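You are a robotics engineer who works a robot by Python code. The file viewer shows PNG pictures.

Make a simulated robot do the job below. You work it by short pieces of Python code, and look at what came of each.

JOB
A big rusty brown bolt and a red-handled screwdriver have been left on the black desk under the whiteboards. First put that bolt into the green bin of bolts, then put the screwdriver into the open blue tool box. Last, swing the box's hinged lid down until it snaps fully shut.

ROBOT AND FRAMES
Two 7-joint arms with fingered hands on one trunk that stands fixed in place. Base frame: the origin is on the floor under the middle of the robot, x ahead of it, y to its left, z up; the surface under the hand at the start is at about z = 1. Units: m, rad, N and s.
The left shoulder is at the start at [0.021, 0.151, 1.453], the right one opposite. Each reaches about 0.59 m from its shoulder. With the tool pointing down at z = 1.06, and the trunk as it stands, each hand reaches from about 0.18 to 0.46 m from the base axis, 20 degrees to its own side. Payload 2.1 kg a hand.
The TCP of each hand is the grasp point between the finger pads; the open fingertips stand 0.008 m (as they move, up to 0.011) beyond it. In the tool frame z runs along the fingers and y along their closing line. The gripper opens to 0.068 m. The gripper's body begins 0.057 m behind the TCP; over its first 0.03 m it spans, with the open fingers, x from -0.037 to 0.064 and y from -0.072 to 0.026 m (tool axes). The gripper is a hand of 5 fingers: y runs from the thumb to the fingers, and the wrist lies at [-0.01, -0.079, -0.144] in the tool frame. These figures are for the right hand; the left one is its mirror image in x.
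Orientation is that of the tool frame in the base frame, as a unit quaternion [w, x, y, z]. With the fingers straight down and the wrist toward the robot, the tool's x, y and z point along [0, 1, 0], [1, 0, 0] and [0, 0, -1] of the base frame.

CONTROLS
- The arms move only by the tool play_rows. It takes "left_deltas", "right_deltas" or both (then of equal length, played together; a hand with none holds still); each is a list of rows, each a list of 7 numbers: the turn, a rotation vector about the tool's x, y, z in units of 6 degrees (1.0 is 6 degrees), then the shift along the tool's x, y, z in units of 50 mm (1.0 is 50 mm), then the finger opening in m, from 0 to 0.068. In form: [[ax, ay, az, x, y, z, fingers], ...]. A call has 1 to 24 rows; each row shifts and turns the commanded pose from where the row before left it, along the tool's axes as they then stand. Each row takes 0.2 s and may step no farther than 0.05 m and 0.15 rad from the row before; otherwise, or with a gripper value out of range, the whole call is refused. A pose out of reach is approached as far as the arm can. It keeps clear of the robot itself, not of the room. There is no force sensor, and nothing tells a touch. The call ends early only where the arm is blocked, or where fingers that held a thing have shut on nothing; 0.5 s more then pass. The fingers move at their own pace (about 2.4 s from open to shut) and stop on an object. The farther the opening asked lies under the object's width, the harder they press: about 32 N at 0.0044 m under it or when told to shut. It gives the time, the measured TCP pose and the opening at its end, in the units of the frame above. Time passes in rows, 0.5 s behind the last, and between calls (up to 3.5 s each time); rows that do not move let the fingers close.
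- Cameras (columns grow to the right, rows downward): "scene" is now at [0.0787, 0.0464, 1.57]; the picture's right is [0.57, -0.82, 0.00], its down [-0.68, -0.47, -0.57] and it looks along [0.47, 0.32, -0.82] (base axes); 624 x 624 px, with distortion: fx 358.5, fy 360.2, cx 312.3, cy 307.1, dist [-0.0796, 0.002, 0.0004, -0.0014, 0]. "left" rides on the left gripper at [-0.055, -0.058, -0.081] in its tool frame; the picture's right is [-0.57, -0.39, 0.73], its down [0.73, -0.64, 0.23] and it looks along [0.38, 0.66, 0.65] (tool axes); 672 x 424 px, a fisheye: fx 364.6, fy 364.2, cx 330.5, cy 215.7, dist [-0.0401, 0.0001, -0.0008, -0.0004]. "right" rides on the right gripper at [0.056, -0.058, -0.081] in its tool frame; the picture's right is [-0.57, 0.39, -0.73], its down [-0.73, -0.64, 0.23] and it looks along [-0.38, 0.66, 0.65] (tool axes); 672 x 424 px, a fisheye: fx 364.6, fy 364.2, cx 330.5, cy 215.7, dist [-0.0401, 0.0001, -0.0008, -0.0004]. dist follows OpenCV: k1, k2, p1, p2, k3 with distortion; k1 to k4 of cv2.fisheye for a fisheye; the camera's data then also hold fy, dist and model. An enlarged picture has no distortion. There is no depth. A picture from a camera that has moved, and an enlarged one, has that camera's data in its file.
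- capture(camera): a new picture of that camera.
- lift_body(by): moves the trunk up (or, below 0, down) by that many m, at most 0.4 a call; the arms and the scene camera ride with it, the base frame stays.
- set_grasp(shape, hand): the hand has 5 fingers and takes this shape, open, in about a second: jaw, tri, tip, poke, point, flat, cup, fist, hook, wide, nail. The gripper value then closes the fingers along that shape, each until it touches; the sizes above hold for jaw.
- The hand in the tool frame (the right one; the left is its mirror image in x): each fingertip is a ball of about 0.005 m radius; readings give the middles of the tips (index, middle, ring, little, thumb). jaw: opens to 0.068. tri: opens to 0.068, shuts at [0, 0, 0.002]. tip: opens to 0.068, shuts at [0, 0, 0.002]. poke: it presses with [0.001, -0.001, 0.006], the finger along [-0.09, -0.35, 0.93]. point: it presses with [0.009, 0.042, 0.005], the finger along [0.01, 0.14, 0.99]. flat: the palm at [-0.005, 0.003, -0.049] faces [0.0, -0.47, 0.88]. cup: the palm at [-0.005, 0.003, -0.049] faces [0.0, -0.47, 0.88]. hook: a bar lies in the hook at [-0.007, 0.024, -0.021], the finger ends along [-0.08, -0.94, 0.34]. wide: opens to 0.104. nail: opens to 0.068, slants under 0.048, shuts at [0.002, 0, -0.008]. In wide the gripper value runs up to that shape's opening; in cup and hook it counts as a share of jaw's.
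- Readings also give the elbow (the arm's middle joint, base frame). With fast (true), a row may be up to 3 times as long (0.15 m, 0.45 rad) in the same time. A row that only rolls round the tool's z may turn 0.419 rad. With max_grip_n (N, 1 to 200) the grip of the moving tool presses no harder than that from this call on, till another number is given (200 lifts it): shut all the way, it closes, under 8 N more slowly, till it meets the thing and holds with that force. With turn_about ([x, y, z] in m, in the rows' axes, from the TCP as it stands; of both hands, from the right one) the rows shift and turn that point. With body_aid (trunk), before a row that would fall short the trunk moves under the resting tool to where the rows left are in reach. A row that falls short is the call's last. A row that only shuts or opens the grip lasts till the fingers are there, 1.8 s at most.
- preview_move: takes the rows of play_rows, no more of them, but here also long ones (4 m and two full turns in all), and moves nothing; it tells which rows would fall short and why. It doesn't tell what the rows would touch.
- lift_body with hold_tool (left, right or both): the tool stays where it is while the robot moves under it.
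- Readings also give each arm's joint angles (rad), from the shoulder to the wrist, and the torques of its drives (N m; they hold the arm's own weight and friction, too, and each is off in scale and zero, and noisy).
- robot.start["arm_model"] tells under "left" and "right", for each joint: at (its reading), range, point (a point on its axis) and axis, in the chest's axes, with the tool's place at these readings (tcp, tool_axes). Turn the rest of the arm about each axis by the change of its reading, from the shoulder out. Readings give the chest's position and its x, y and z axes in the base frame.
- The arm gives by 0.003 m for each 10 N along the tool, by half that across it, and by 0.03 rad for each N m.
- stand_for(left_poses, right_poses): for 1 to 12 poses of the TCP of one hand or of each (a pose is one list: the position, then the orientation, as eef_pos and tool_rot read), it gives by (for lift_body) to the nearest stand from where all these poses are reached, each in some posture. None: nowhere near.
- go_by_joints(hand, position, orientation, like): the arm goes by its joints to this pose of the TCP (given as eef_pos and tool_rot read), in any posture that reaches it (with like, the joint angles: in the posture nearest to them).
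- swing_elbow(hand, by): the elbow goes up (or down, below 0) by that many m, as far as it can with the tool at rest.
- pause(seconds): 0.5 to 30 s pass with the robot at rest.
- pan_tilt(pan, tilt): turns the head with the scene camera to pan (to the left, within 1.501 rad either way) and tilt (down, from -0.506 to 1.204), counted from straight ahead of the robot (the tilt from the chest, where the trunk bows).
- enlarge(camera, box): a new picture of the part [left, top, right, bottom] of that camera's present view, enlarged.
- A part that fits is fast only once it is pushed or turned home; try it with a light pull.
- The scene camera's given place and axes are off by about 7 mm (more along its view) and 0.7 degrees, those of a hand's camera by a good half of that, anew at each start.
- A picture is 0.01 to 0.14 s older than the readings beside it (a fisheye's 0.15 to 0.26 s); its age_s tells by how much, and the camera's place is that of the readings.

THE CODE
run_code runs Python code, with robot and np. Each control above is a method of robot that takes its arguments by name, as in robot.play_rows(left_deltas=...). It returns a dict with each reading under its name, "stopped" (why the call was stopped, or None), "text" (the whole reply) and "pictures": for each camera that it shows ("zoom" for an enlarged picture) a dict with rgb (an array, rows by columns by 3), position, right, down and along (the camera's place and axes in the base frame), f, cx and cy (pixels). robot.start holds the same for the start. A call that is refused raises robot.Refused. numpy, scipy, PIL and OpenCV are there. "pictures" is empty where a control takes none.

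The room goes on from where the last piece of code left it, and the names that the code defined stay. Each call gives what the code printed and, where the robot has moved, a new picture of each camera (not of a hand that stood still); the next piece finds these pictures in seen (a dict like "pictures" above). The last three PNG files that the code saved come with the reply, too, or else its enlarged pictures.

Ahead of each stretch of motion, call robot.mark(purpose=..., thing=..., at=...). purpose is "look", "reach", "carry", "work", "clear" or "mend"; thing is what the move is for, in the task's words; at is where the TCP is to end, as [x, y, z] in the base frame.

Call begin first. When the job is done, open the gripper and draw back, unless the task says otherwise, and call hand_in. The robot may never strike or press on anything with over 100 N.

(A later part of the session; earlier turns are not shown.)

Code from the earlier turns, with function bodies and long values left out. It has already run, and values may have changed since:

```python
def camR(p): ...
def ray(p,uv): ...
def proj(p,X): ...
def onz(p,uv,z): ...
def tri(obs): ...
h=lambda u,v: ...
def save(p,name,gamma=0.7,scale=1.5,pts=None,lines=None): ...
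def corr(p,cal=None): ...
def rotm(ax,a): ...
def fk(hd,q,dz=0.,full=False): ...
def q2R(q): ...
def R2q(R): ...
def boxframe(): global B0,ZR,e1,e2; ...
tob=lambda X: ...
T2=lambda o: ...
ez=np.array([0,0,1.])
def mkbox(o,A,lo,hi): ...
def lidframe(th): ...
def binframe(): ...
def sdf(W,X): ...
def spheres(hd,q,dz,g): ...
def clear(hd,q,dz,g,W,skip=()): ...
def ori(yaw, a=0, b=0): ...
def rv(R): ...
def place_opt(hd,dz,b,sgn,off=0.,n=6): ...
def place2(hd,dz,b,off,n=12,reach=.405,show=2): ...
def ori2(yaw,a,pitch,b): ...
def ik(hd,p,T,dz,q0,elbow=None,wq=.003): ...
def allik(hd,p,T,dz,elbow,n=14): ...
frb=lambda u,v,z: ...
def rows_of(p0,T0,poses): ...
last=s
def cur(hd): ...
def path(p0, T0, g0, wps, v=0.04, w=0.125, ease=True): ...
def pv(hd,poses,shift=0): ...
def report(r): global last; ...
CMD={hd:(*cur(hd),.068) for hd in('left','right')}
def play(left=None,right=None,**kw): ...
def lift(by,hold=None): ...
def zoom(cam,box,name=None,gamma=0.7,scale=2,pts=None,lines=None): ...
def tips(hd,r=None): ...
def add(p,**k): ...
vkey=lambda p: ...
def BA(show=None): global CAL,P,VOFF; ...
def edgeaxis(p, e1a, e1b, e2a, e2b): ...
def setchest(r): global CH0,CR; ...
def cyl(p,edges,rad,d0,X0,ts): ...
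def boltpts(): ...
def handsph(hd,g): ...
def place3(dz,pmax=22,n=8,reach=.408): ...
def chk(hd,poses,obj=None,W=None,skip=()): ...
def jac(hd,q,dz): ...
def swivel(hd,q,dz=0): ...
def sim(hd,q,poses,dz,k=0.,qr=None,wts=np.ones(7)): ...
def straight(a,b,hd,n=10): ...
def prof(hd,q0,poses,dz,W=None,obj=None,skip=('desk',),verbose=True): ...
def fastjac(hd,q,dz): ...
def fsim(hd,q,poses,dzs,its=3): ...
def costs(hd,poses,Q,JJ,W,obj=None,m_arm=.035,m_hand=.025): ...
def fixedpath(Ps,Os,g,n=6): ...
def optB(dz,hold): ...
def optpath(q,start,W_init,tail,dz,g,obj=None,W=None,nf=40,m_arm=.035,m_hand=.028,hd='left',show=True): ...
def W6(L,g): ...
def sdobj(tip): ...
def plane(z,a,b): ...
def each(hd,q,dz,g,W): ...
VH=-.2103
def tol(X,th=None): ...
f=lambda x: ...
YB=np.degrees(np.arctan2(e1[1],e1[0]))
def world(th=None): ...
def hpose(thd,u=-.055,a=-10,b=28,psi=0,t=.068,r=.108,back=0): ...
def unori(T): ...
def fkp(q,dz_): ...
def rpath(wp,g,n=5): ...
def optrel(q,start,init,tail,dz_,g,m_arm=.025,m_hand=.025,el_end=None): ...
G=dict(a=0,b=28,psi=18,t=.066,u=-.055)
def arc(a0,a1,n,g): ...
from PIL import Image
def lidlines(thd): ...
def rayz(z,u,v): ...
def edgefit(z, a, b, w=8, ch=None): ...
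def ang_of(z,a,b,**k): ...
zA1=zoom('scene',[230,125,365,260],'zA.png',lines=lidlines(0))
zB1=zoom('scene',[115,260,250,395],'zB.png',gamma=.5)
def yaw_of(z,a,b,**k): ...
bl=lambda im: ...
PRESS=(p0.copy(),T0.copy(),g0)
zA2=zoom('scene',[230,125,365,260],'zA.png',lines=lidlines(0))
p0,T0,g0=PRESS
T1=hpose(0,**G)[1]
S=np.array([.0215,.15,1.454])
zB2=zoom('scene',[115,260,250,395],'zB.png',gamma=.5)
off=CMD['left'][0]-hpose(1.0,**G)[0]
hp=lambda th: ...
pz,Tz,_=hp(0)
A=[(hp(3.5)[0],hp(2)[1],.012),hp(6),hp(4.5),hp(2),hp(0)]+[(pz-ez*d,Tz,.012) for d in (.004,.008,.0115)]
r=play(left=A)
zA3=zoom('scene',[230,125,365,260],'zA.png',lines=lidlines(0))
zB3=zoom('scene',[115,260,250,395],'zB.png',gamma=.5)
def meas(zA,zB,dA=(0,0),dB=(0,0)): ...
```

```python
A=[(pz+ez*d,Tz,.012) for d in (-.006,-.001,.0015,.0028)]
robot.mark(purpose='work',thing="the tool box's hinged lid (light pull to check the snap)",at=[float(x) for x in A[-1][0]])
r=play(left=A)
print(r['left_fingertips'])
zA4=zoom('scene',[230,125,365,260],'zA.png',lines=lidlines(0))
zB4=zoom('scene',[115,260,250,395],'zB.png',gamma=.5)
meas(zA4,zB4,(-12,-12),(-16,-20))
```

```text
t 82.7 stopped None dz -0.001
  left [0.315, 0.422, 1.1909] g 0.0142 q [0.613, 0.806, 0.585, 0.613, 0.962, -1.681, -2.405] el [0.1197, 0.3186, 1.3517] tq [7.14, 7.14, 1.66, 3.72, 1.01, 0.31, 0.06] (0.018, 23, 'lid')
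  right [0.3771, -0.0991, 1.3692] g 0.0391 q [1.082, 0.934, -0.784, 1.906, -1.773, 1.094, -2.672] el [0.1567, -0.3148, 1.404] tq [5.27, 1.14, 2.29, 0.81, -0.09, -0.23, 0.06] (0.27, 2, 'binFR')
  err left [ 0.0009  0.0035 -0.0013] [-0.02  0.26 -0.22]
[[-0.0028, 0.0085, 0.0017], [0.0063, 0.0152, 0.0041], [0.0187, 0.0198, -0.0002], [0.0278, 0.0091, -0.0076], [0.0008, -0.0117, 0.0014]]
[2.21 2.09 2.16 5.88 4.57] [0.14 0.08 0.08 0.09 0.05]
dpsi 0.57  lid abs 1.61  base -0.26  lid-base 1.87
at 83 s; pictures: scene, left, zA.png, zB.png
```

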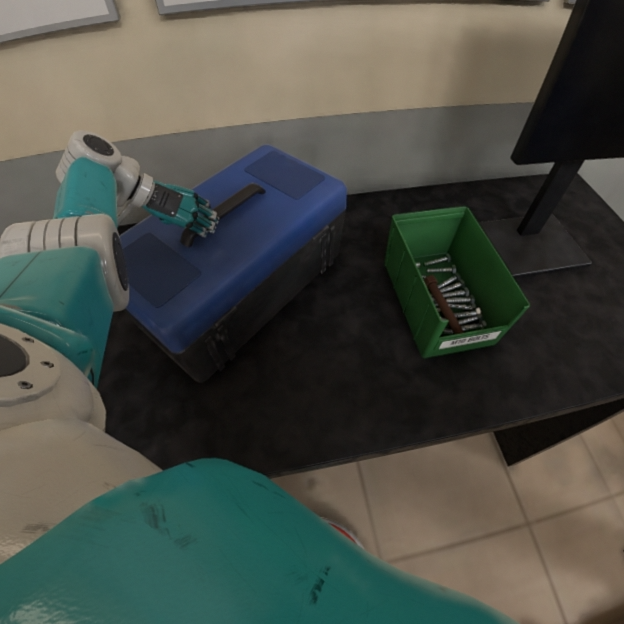

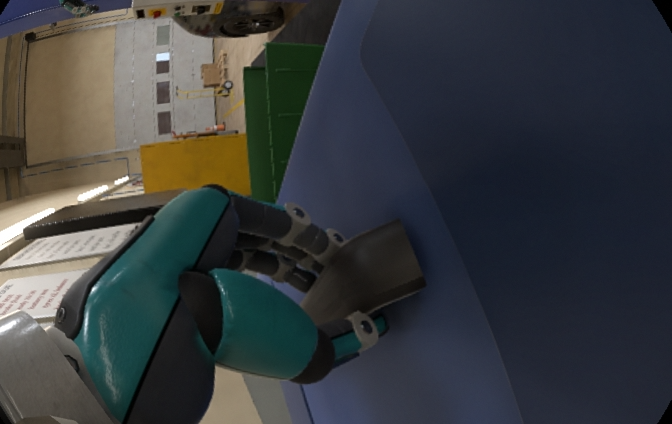

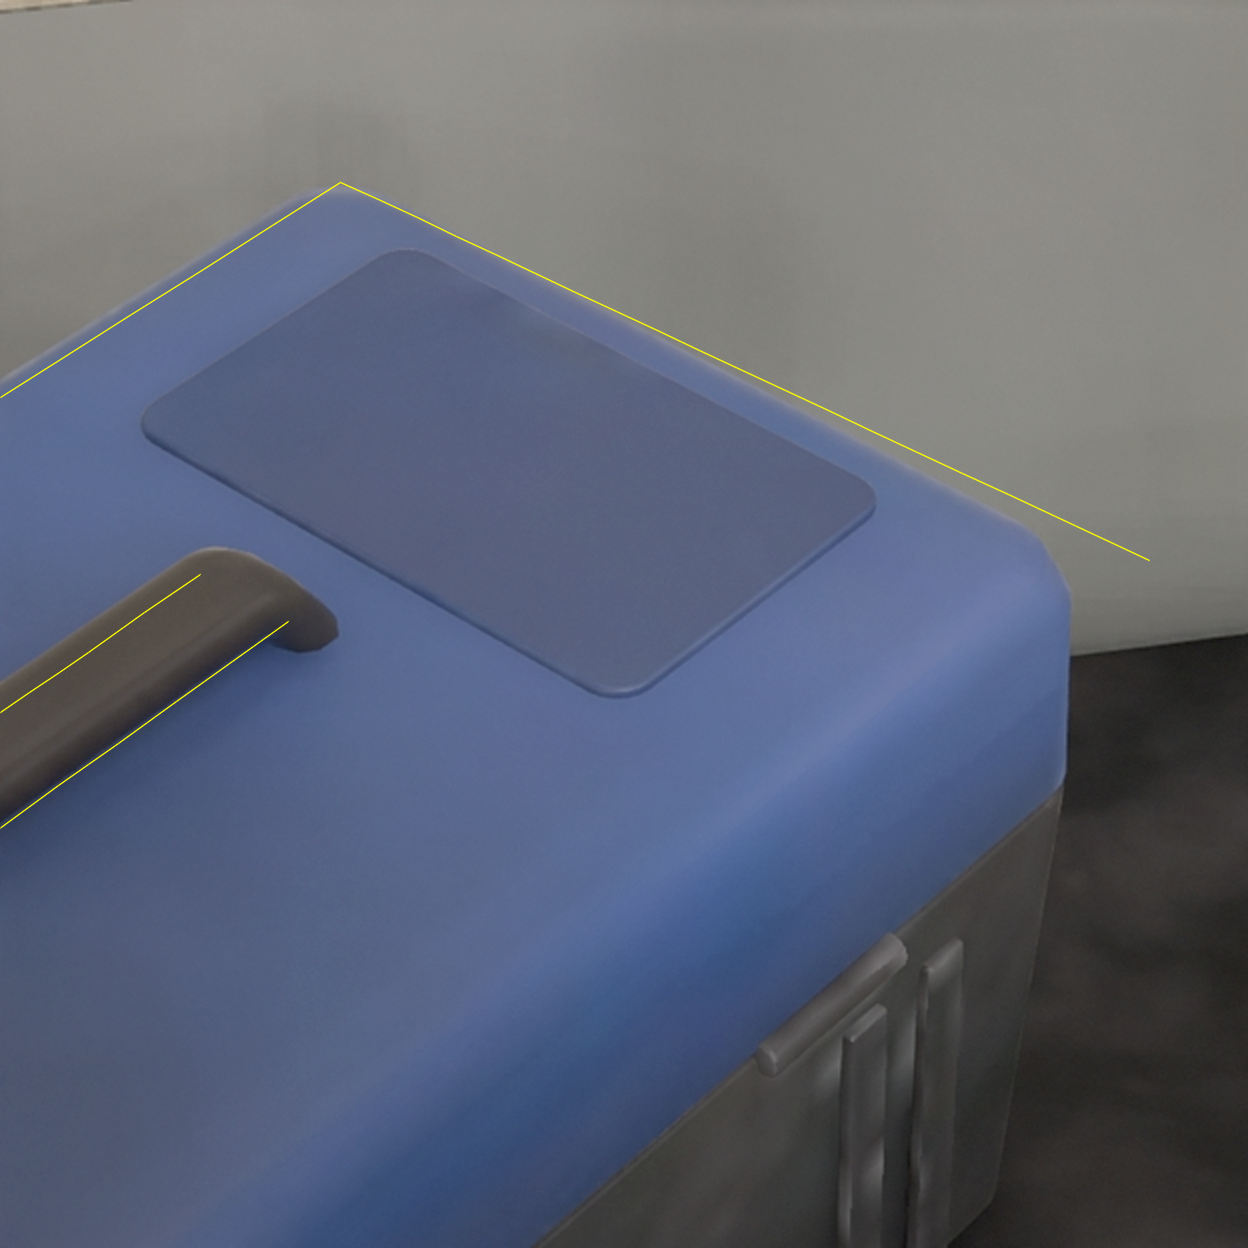

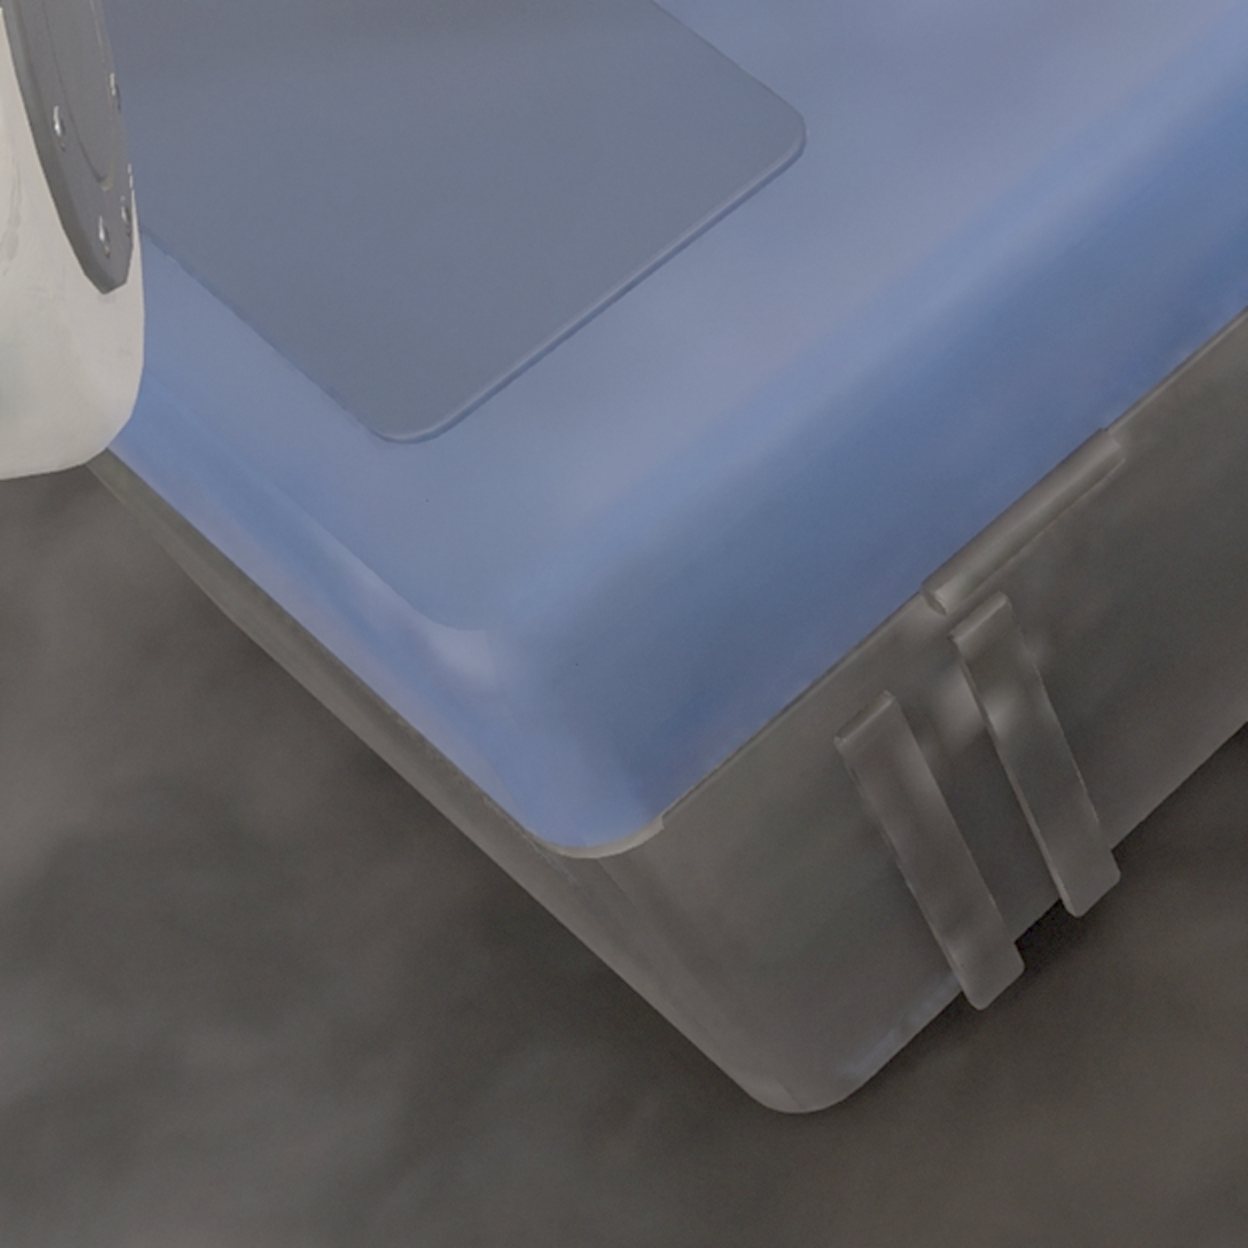

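```python
A=[(pz+ez*d,Tz,.012) for d in (0,-.005,-.011,-.016)]
print(pv('left',A))
pe=pz-ez*.002
Tend=ori(YB-90+30,0,30)
R_=path(pe,Tz,.045,[(pe+[-.008,-.003,.035],Tz,.045),(np.array([.285,.36,1.31]),Tend,.055)])
print(len(R_))
for p,T,g in R_: print(np.round(p,3),round(g,3))
print(pv('left',A+[(pe,Tz,.012),(pe,Tz,.045)]+R_))
print(prof('left',np.array(last['left_joint angles']),R_,0.0,W=world(0.),verbose=True))
```

```text
every row is in reach
5
[0.31  0.418 1.205] 0.045
[0.302 0.411 1.239] 0.047
[0.295 0.396 1.271] 0.05
[0.288 0.373 1.298] 0.053
[0.285 0.36  1.31 ] 0.055
every row is in reach
[0.31  0.418 1.205] [ 0.55  0.79  0.62  0.75  0.98 -1.73 -2.33] el [0.114 0.312 1.343] 11 (0.009, 1, 'handle') 
[0.302 0.411 1.239] [ 0.47  0.77  0.7   1.03  1.02 -1.87 -2.15] el [0.105 0.31  1.333] 11 (0.035, 4, 'handle') 
[0.295 0.396 1.271] [ 0.41  0.7   0.79  1.33  1.05 -1.97 -1.93] el [0.099 0.302 1.32 ] 8 (0.065, 4, 'handle') 
[0.288 0.373 1.298] [ 0.39  0.62  0.84  1.63  1.05 -2.04 -1.69] el [0.1   0.289 1.306] 5 (0.093, 4, 'handle') 
[0.285 0.36  1.31 ] [ 0.39  0.58  0.85  1.77  1.04 -2.07 -1.58] el [0.102 0.282 1.301] 3 (0.093, 23, 'lid') 
(array([ 0.3877,  0.5765,  0.8511,  1.7664,  1.0424, -2.0705, -1.5776]), (0.009, 1, 'handle'), np.float64(-0.06))
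at 83 s; pictures: scene
```

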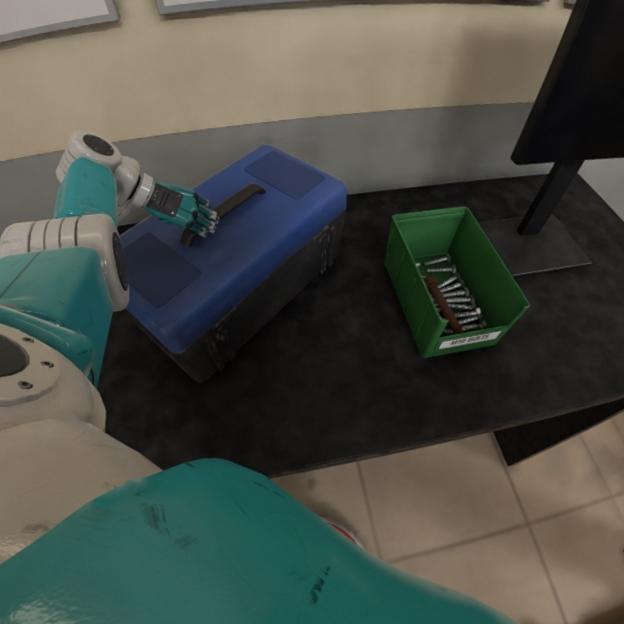

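```python
A=[(pz+ez*d,Tz,.012) for d in (0,-.005,-.011,-.016)]
robot.mark(purpose='work',thing="the tool box's hinged lid",at=[float(x) for x in pz])
r=play(left=A)
print(r['left_fingertips'])
zA5=zoom('scene',[230,125,365,260],'zA.png',lines=lidlines(0))
zB5=zoom('scene',[115,260,250,395],'zB.png',gamma=.5)
meas(zA5,zB5,(-12,-8),(-12,-20))
```

```text
t 84.0 stopped None dz 0.0
  left [0.314, 0.4211, 1.1848] g 0.0163 q [0.735, 0.846, 0.529, 0.387, 0.932, -1.602, -2.519] el [0.1276, 0.3206, 1.3684] tq [-3.55, -1.63, -2.15, -3.52, -2.64, 0.11, 0.19] (0.026, 23, 'lid')
  right [0.3768, -0.1035, 1.3691] g 0.0391 q [1.084, 0.922, -0.789, 1.888, -1.777, 1.094, -2.681] el [0.1581, -0.3128, 1.3992] tq [5.27, 1.1, 2.17, 0.4, -0.03, -0.2, -0.02] (0.269, 2, 'binFR')
  err left [-0.0001  0.0026  0.0114] [-0.35 -0.51  0.03]
[[-0.0022, 0.007, -0.001], [0.0069, 0.0126, 0.0018], [0.0184, 0.0188, 0.0002], [0.0278, 0.0091, -0.0076], [0.003, -0.0133, 0.0008]]
[0.6  0.4  0.49 3.69 4.35] [0.05 0.06 0.09 0.06 0.04]
dpsi 0.49  lid abs 0.03  base 0.21  lid-base -0.18
at 84 s; pictures: scene, left, zA.png, zB.png
```

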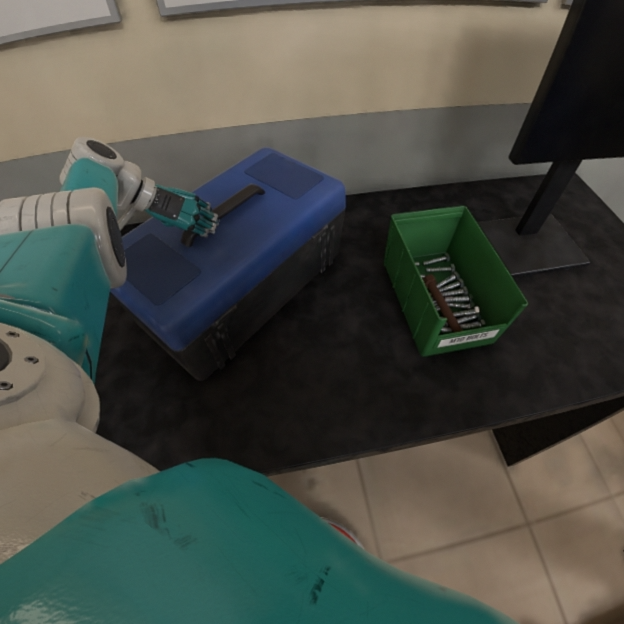

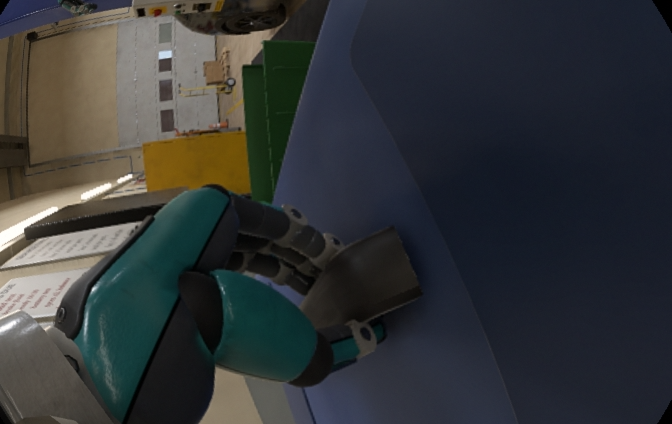

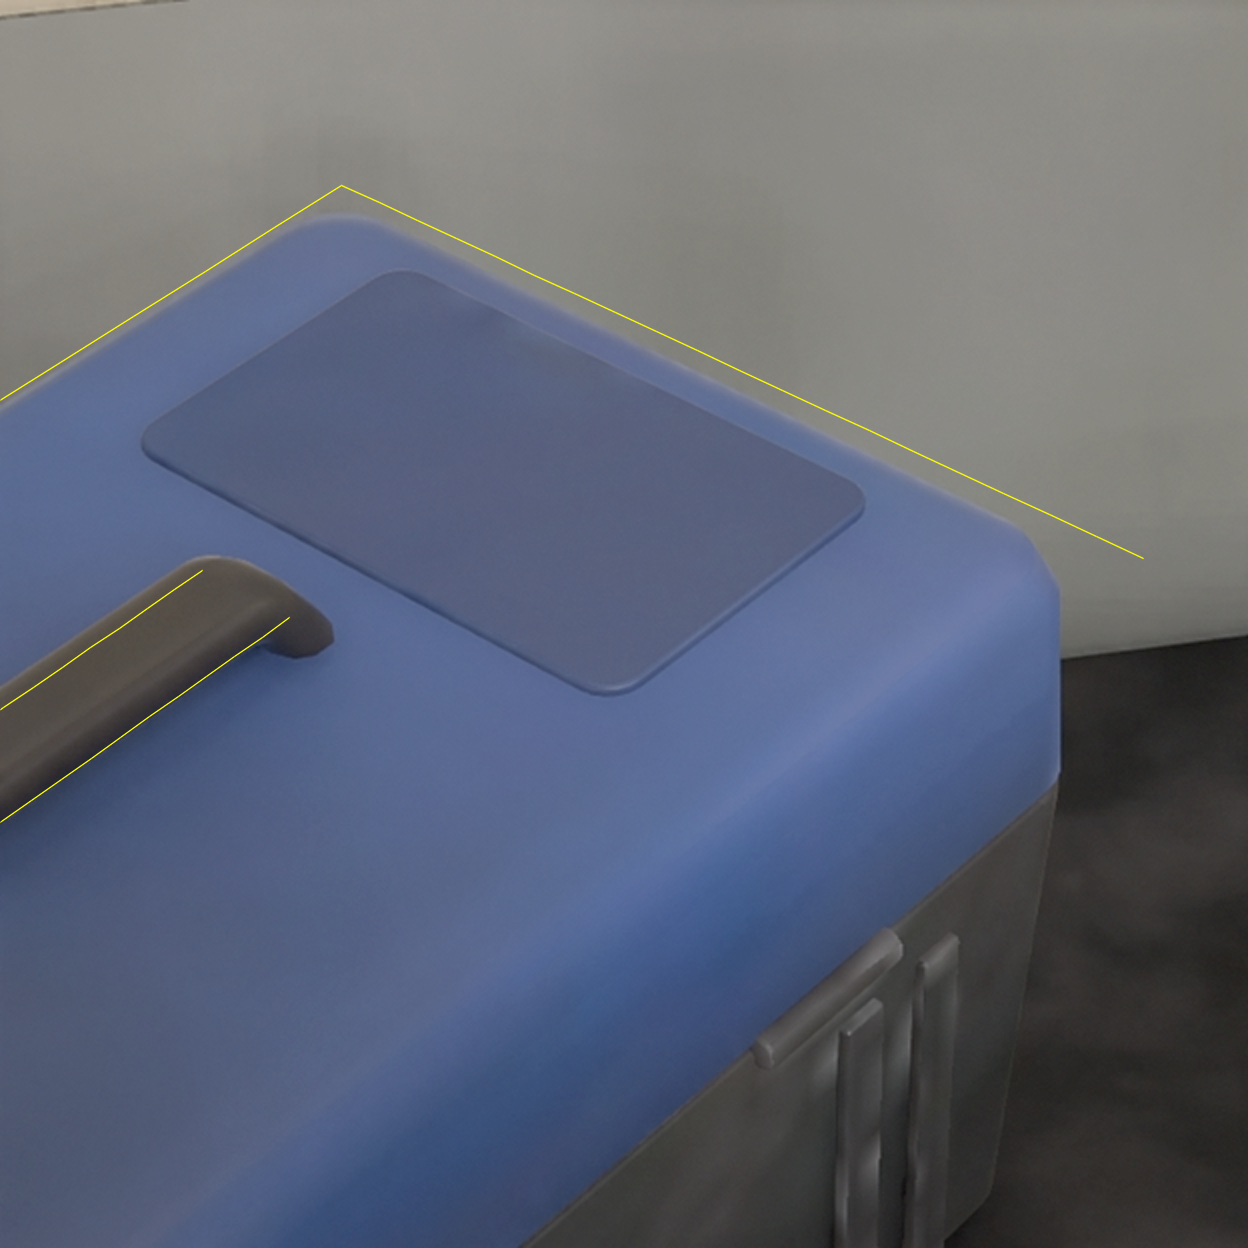

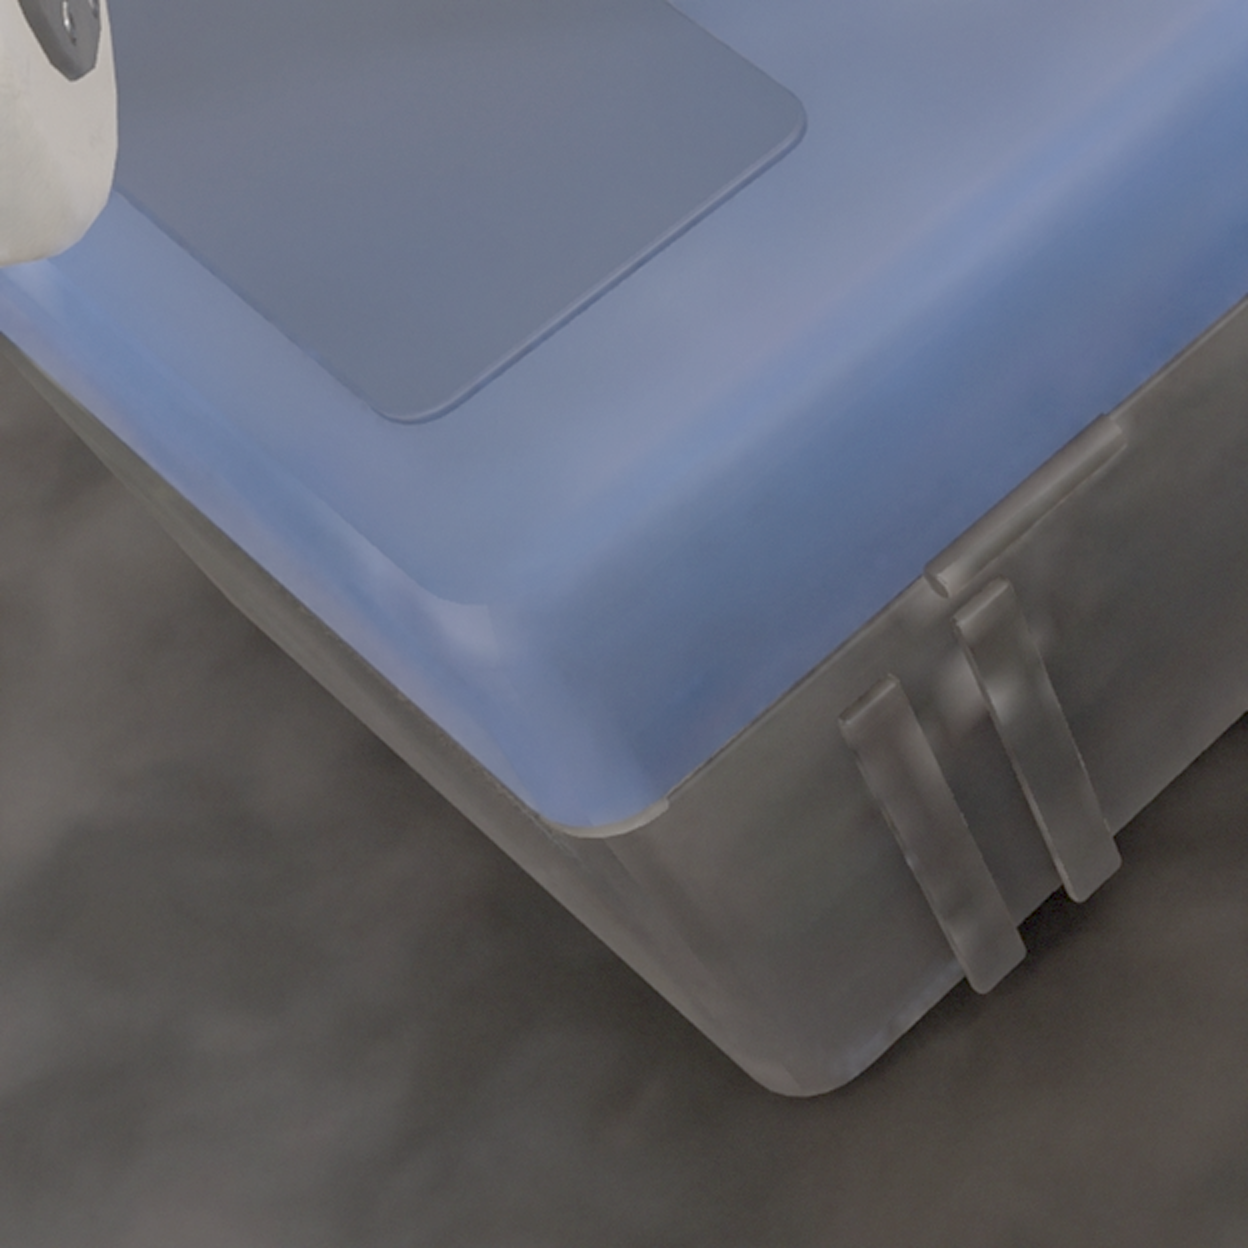

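```python
pe=pz-ez*.0025
Tend=ori(YB-90+22,0,45)
R_=[(pz-ez*.008,Tz,.012),(pe,Tz,.012),(pe,Tz,.045)]+path(pe,Tz,.045,[(pe+[-.006,-.002,.035],Tz,.045),(np.array([.30,.385,1.31]),Tend,.055)])
res=prof('left',np.array(last['left_joint angles']),R_[3:],0.0,W=world(0.),verbose=True);print(res)
s=pv('left',R_);print(s)
if res[2]>.03 and 'every row' in s:
    robot.mark(purpose='clear',thing="the tool box's hinged lid",at=[float(x) for x in R_[-1][0]])
    r=play(left=R_)
    zA6=zoom('scene',[230,125,365,260],'zA.png',lines=lidlines(0))
    zB6=zoom('scene',[115,260,250,395],'zB.png',gamma=.5)
    meas(zA6,zB6,(-10,-8),(-12,-18))
```

```text
[0.311 0.418 1.206] [ 0.56  0.79  0.62  0.74  0.99 -1.73 -2.33] el [0.114 0.313 1.344] 12 (0.009, 1, 'handle') 
[0.306 0.413 1.243] [ 0.49  0.77  0.69  1.01  1.03 -1.86 -2.16] el [0.106 0.311 1.336] 11 (0.039, 4, 'handle') 
[0.302 0.402 1.277] [ 0.41  0.71  0.81  1.31  1.08 -1.92 -2.03] el [0.099 0.303 1.321] 7 (0.071, 4, 'handle') 
[0.3   0.391 1.3  ] [ 0.38  0.64  0.89  1.52  1.11 -1.94 -1.97] el [0.096 0.293 1.308] 4 (0.095, 4, 'handle') 
[0.3   0.385 1.31 ] [ 0.37  0.6   0.93  1.61  1.13 -1.93 -1.95] el [0.096 0.287 1.302] 2 (0.095, 23, 'lid') 
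(array([ 0.3675,  0.5992,  0.9252,  1.6145,  1.1272, -1.932 , -1.9453]), (0.009, 1, 'handle'), np.float64(0.07))
every row is in reach
t 87.5 stopped None dz -0.002
  left [0.3002, 0.3844, 1.31] g 0.0537 q [0.175, 0.726, 0.84, 1.634, 1.339, -1.738, -1.852] el [0.0627, 0.3093, 1.3084] tq [3.17, 5.1, 0.91, 1.15, 0.13, 0.2, 0.02] (0.051, 23, 'lid')
  right [0.3771, -0.1004, 1.3692] g 0.0391 q [1.086, 0.927, -0.785, 1.897, -1.773, 1.096, -2.674] el [0.1561, -0.3148, 1.4012] tq [4.88, 1.21, 2.54, 0.52, -0.01, -0.29, 0.02] (0.269, 2, 'binFR')
  err left [ 0.0002 -0.0006  0.    ] [-0.19  0.25  0.01]
[0.62 0.39 0.49 3.85 4.43] [0.04 0.07 0.09 0.07 0.04]
dpsi 0.52  lid abs 0.01  base 0.08  lid-base -0.07
at 87 s; pictures: scene, left, zA.png, zB.png
```

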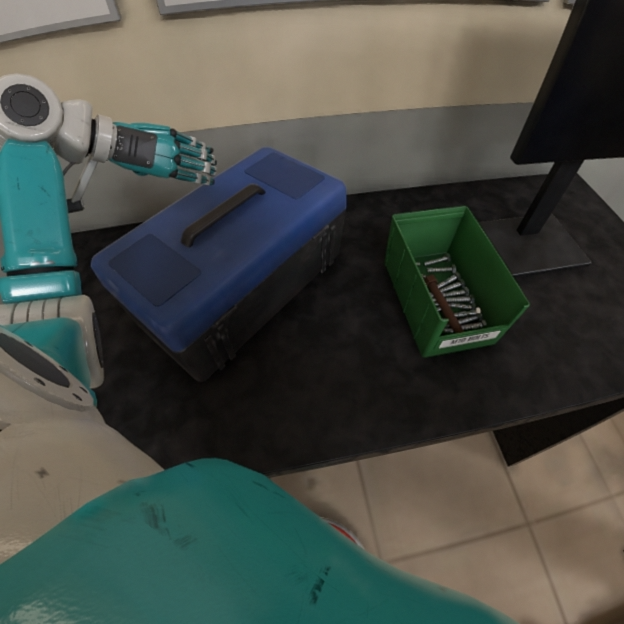

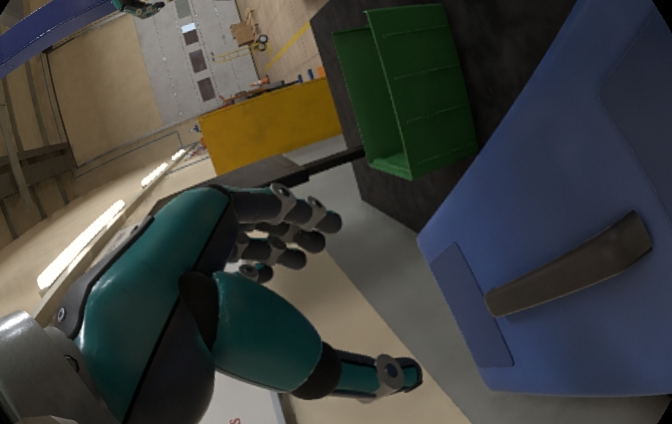

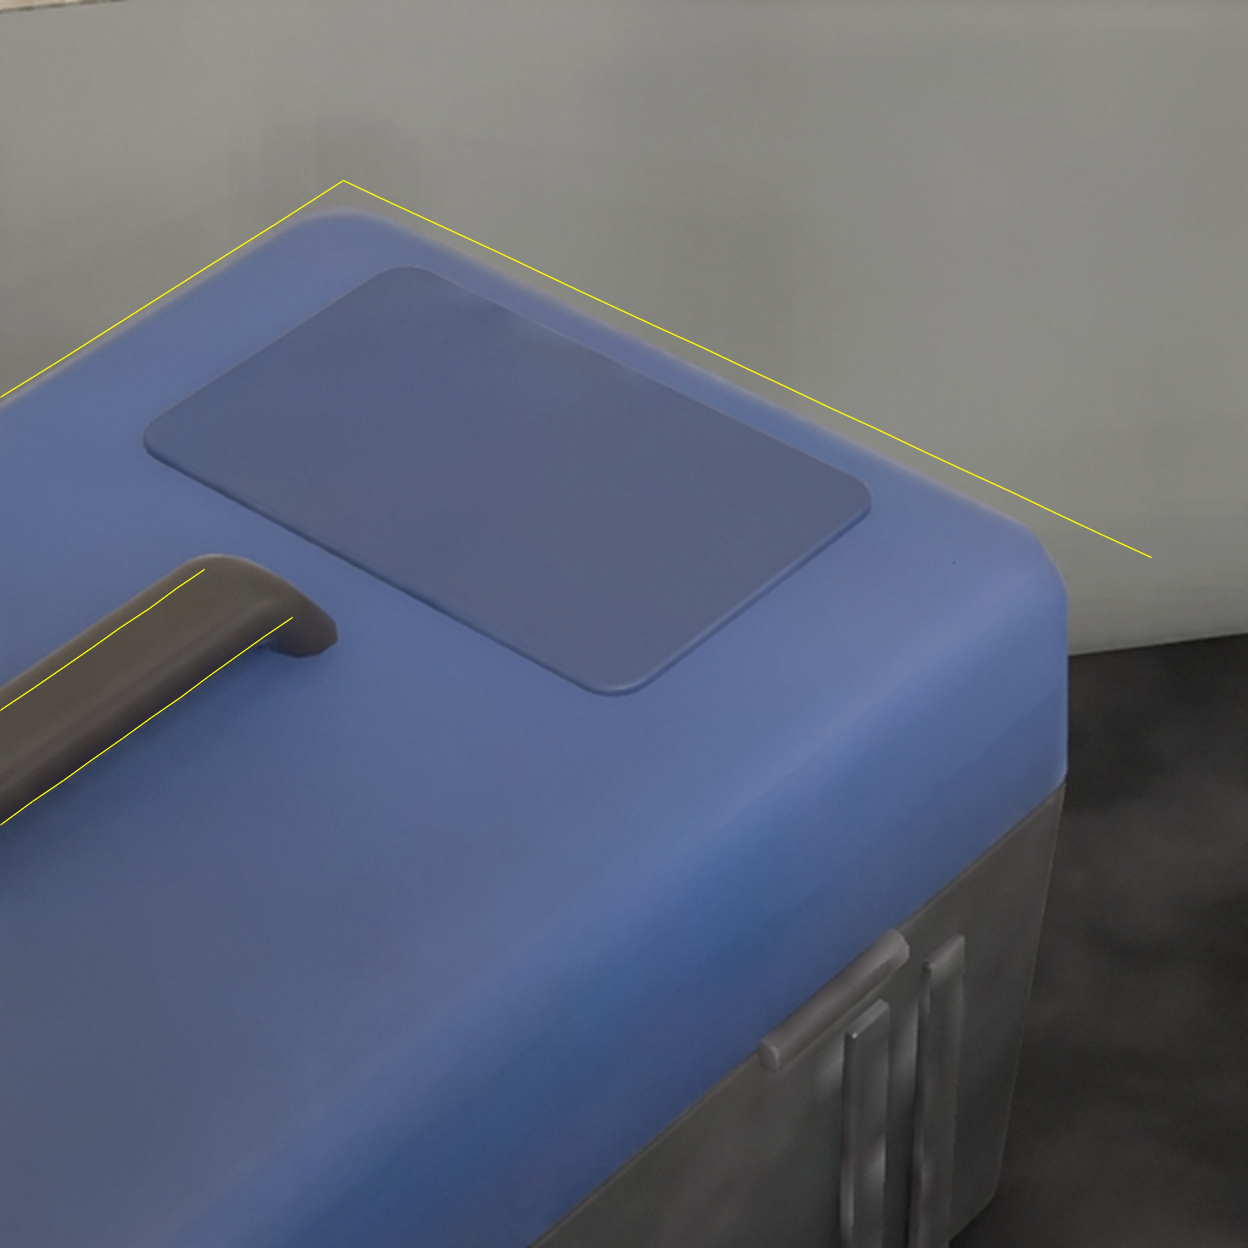

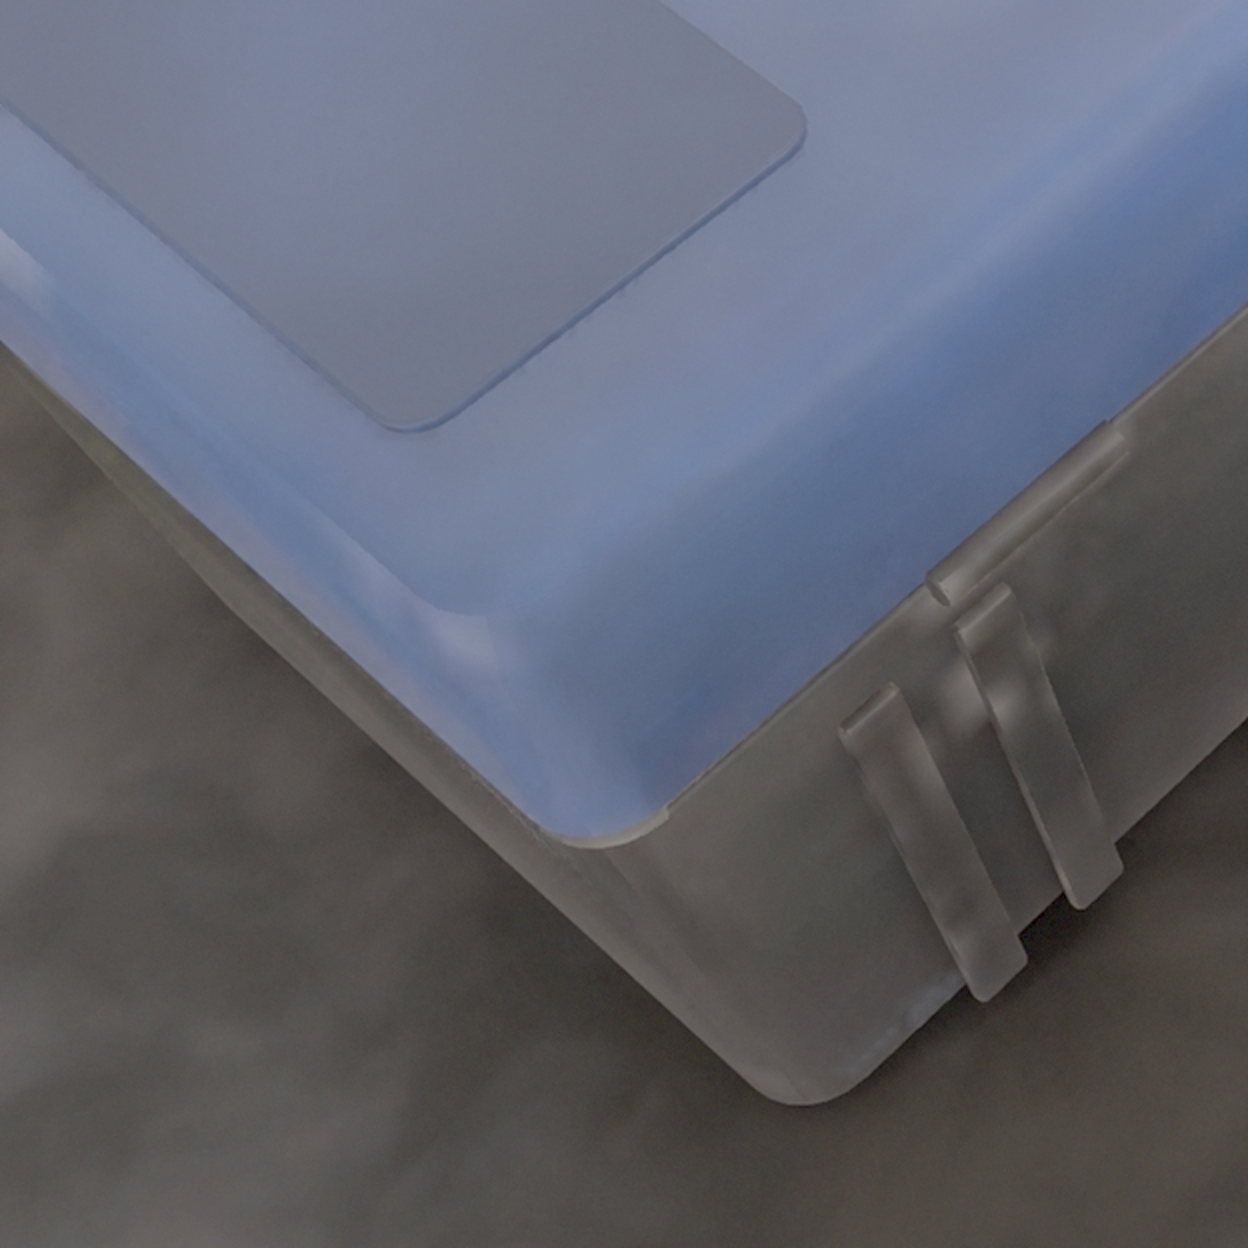

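```python
zoom('scene',[375,195,540,360],'zbin.png')
zoom('scene',[80,125,360,405],'zbox.png',gamma=.6)
print('hinge now',tob(onz(corr(zB6),h(1030,513),1.123)),tob(onz(corr(zA6),h(835,1000),1.123)),'was v',VH)
Image.fromarray(robot.start['pictures']['scene']['rgb']).save('start.png')
```

```text
hinge now [-0.1104 -0.1992  1.123 ] [ 0.114  -0.2007  1.123 ] was v -0.2103
at 87 s; pictures: zbin.png, zbox.png, start.png
```

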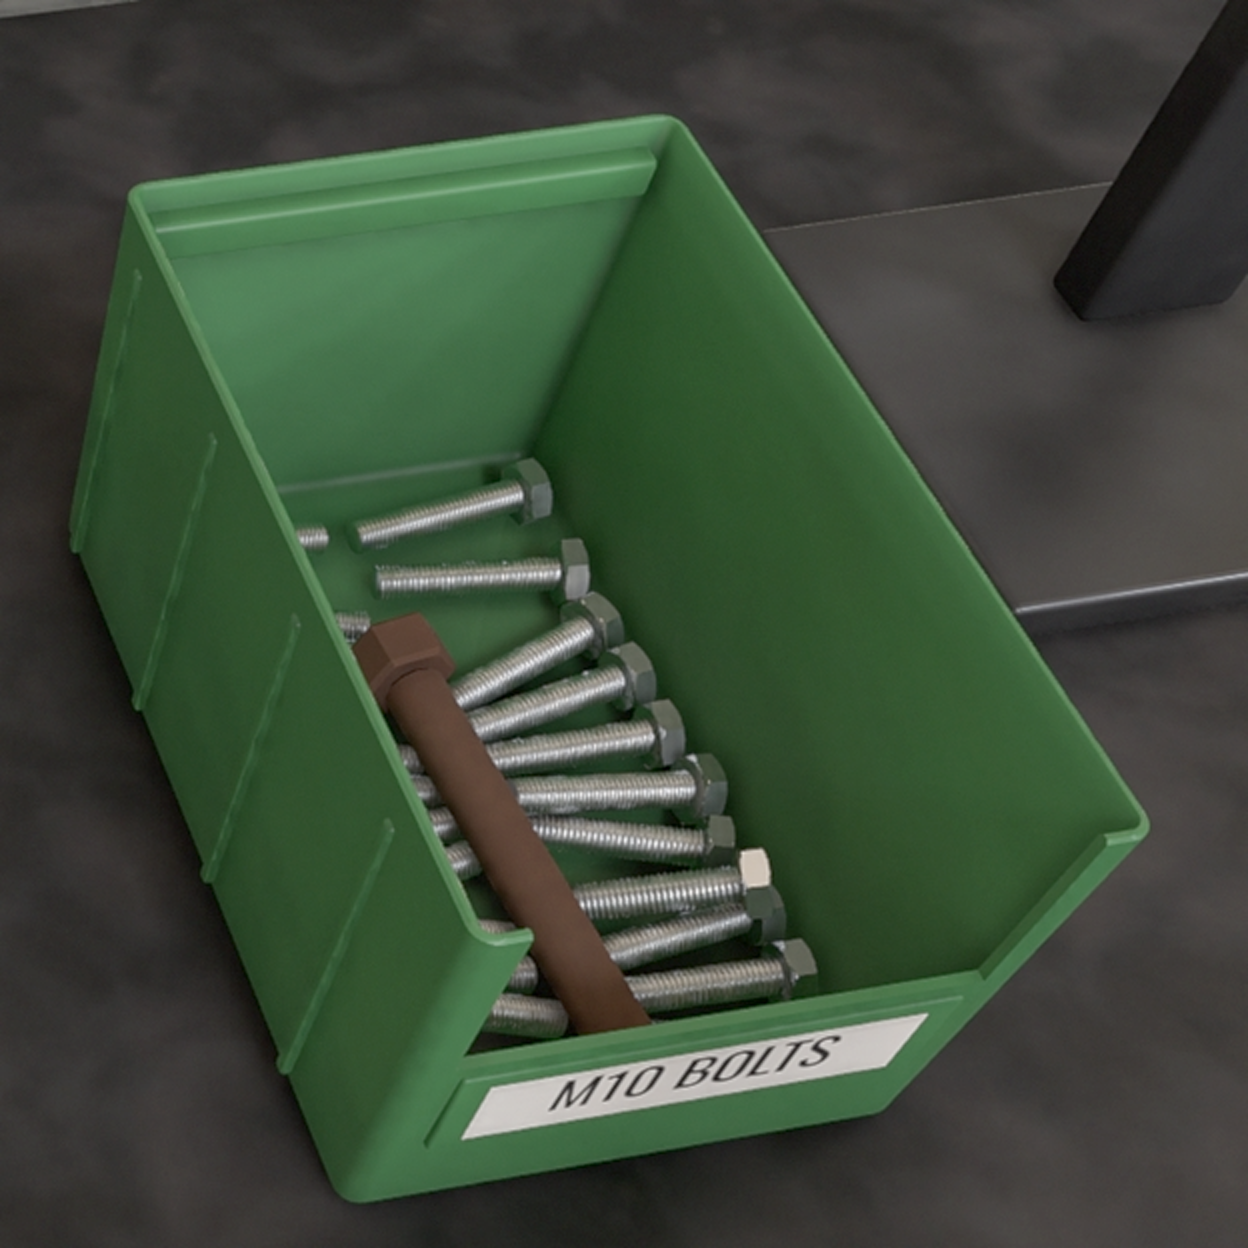

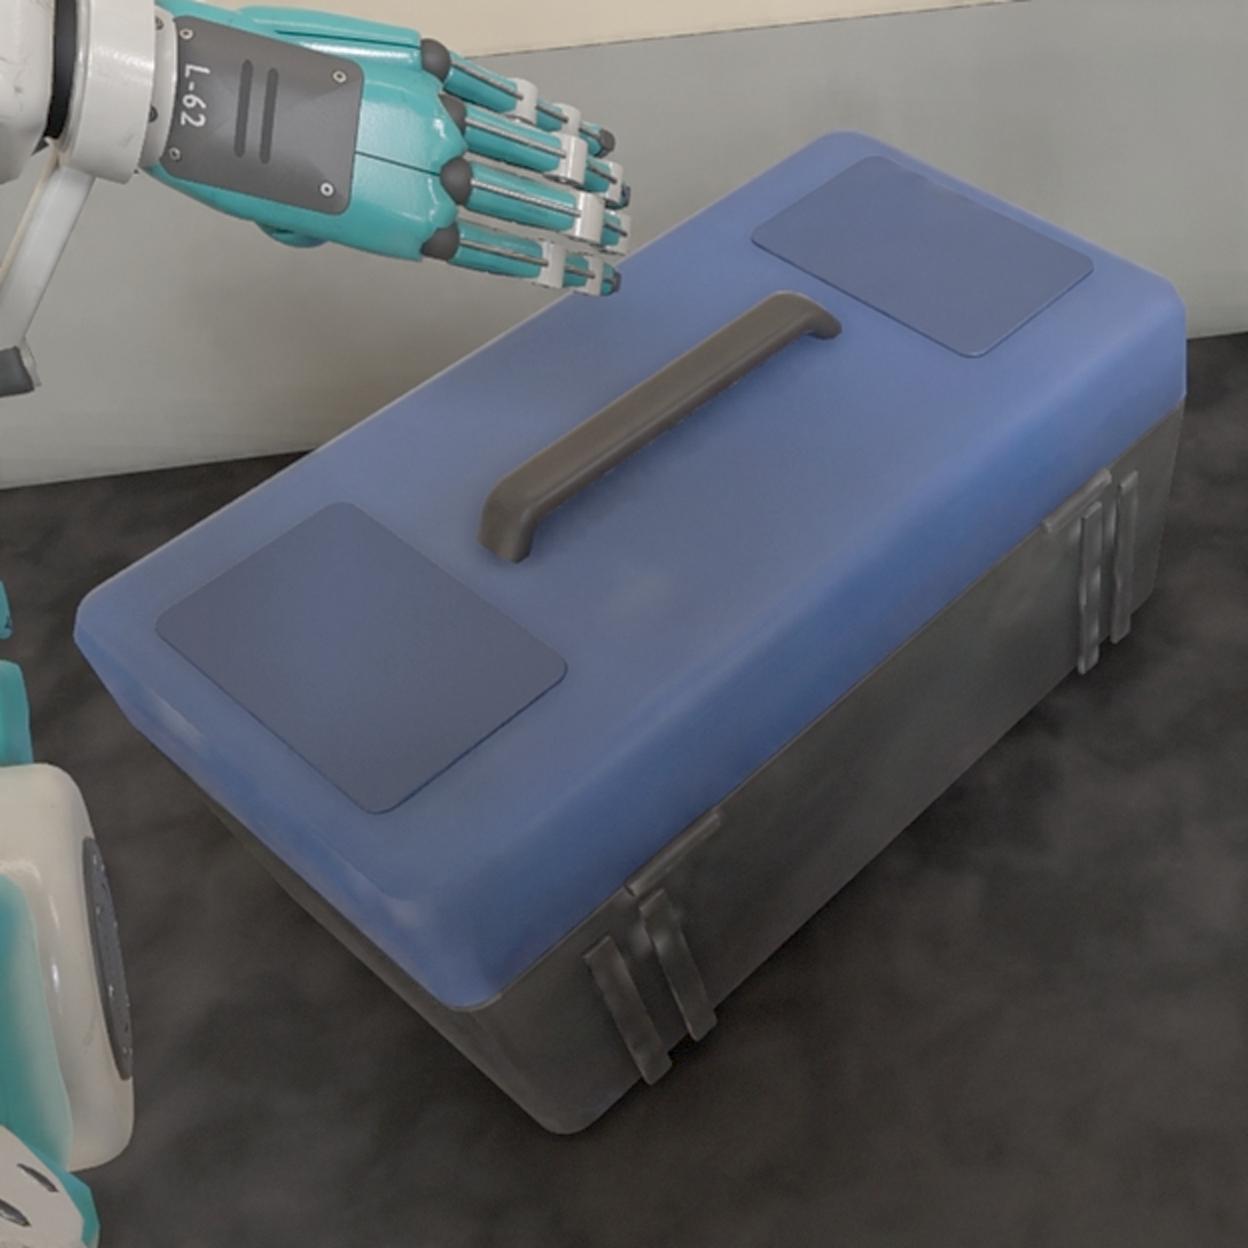

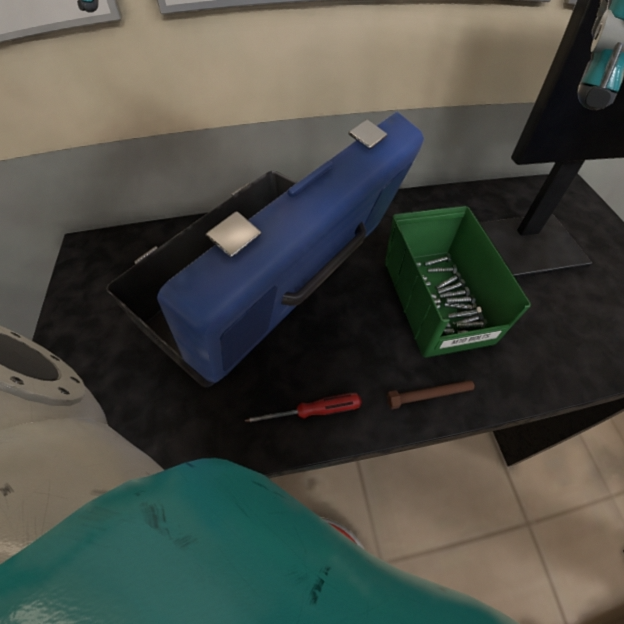

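Request:
hand_in()

```text
Handed in.
```

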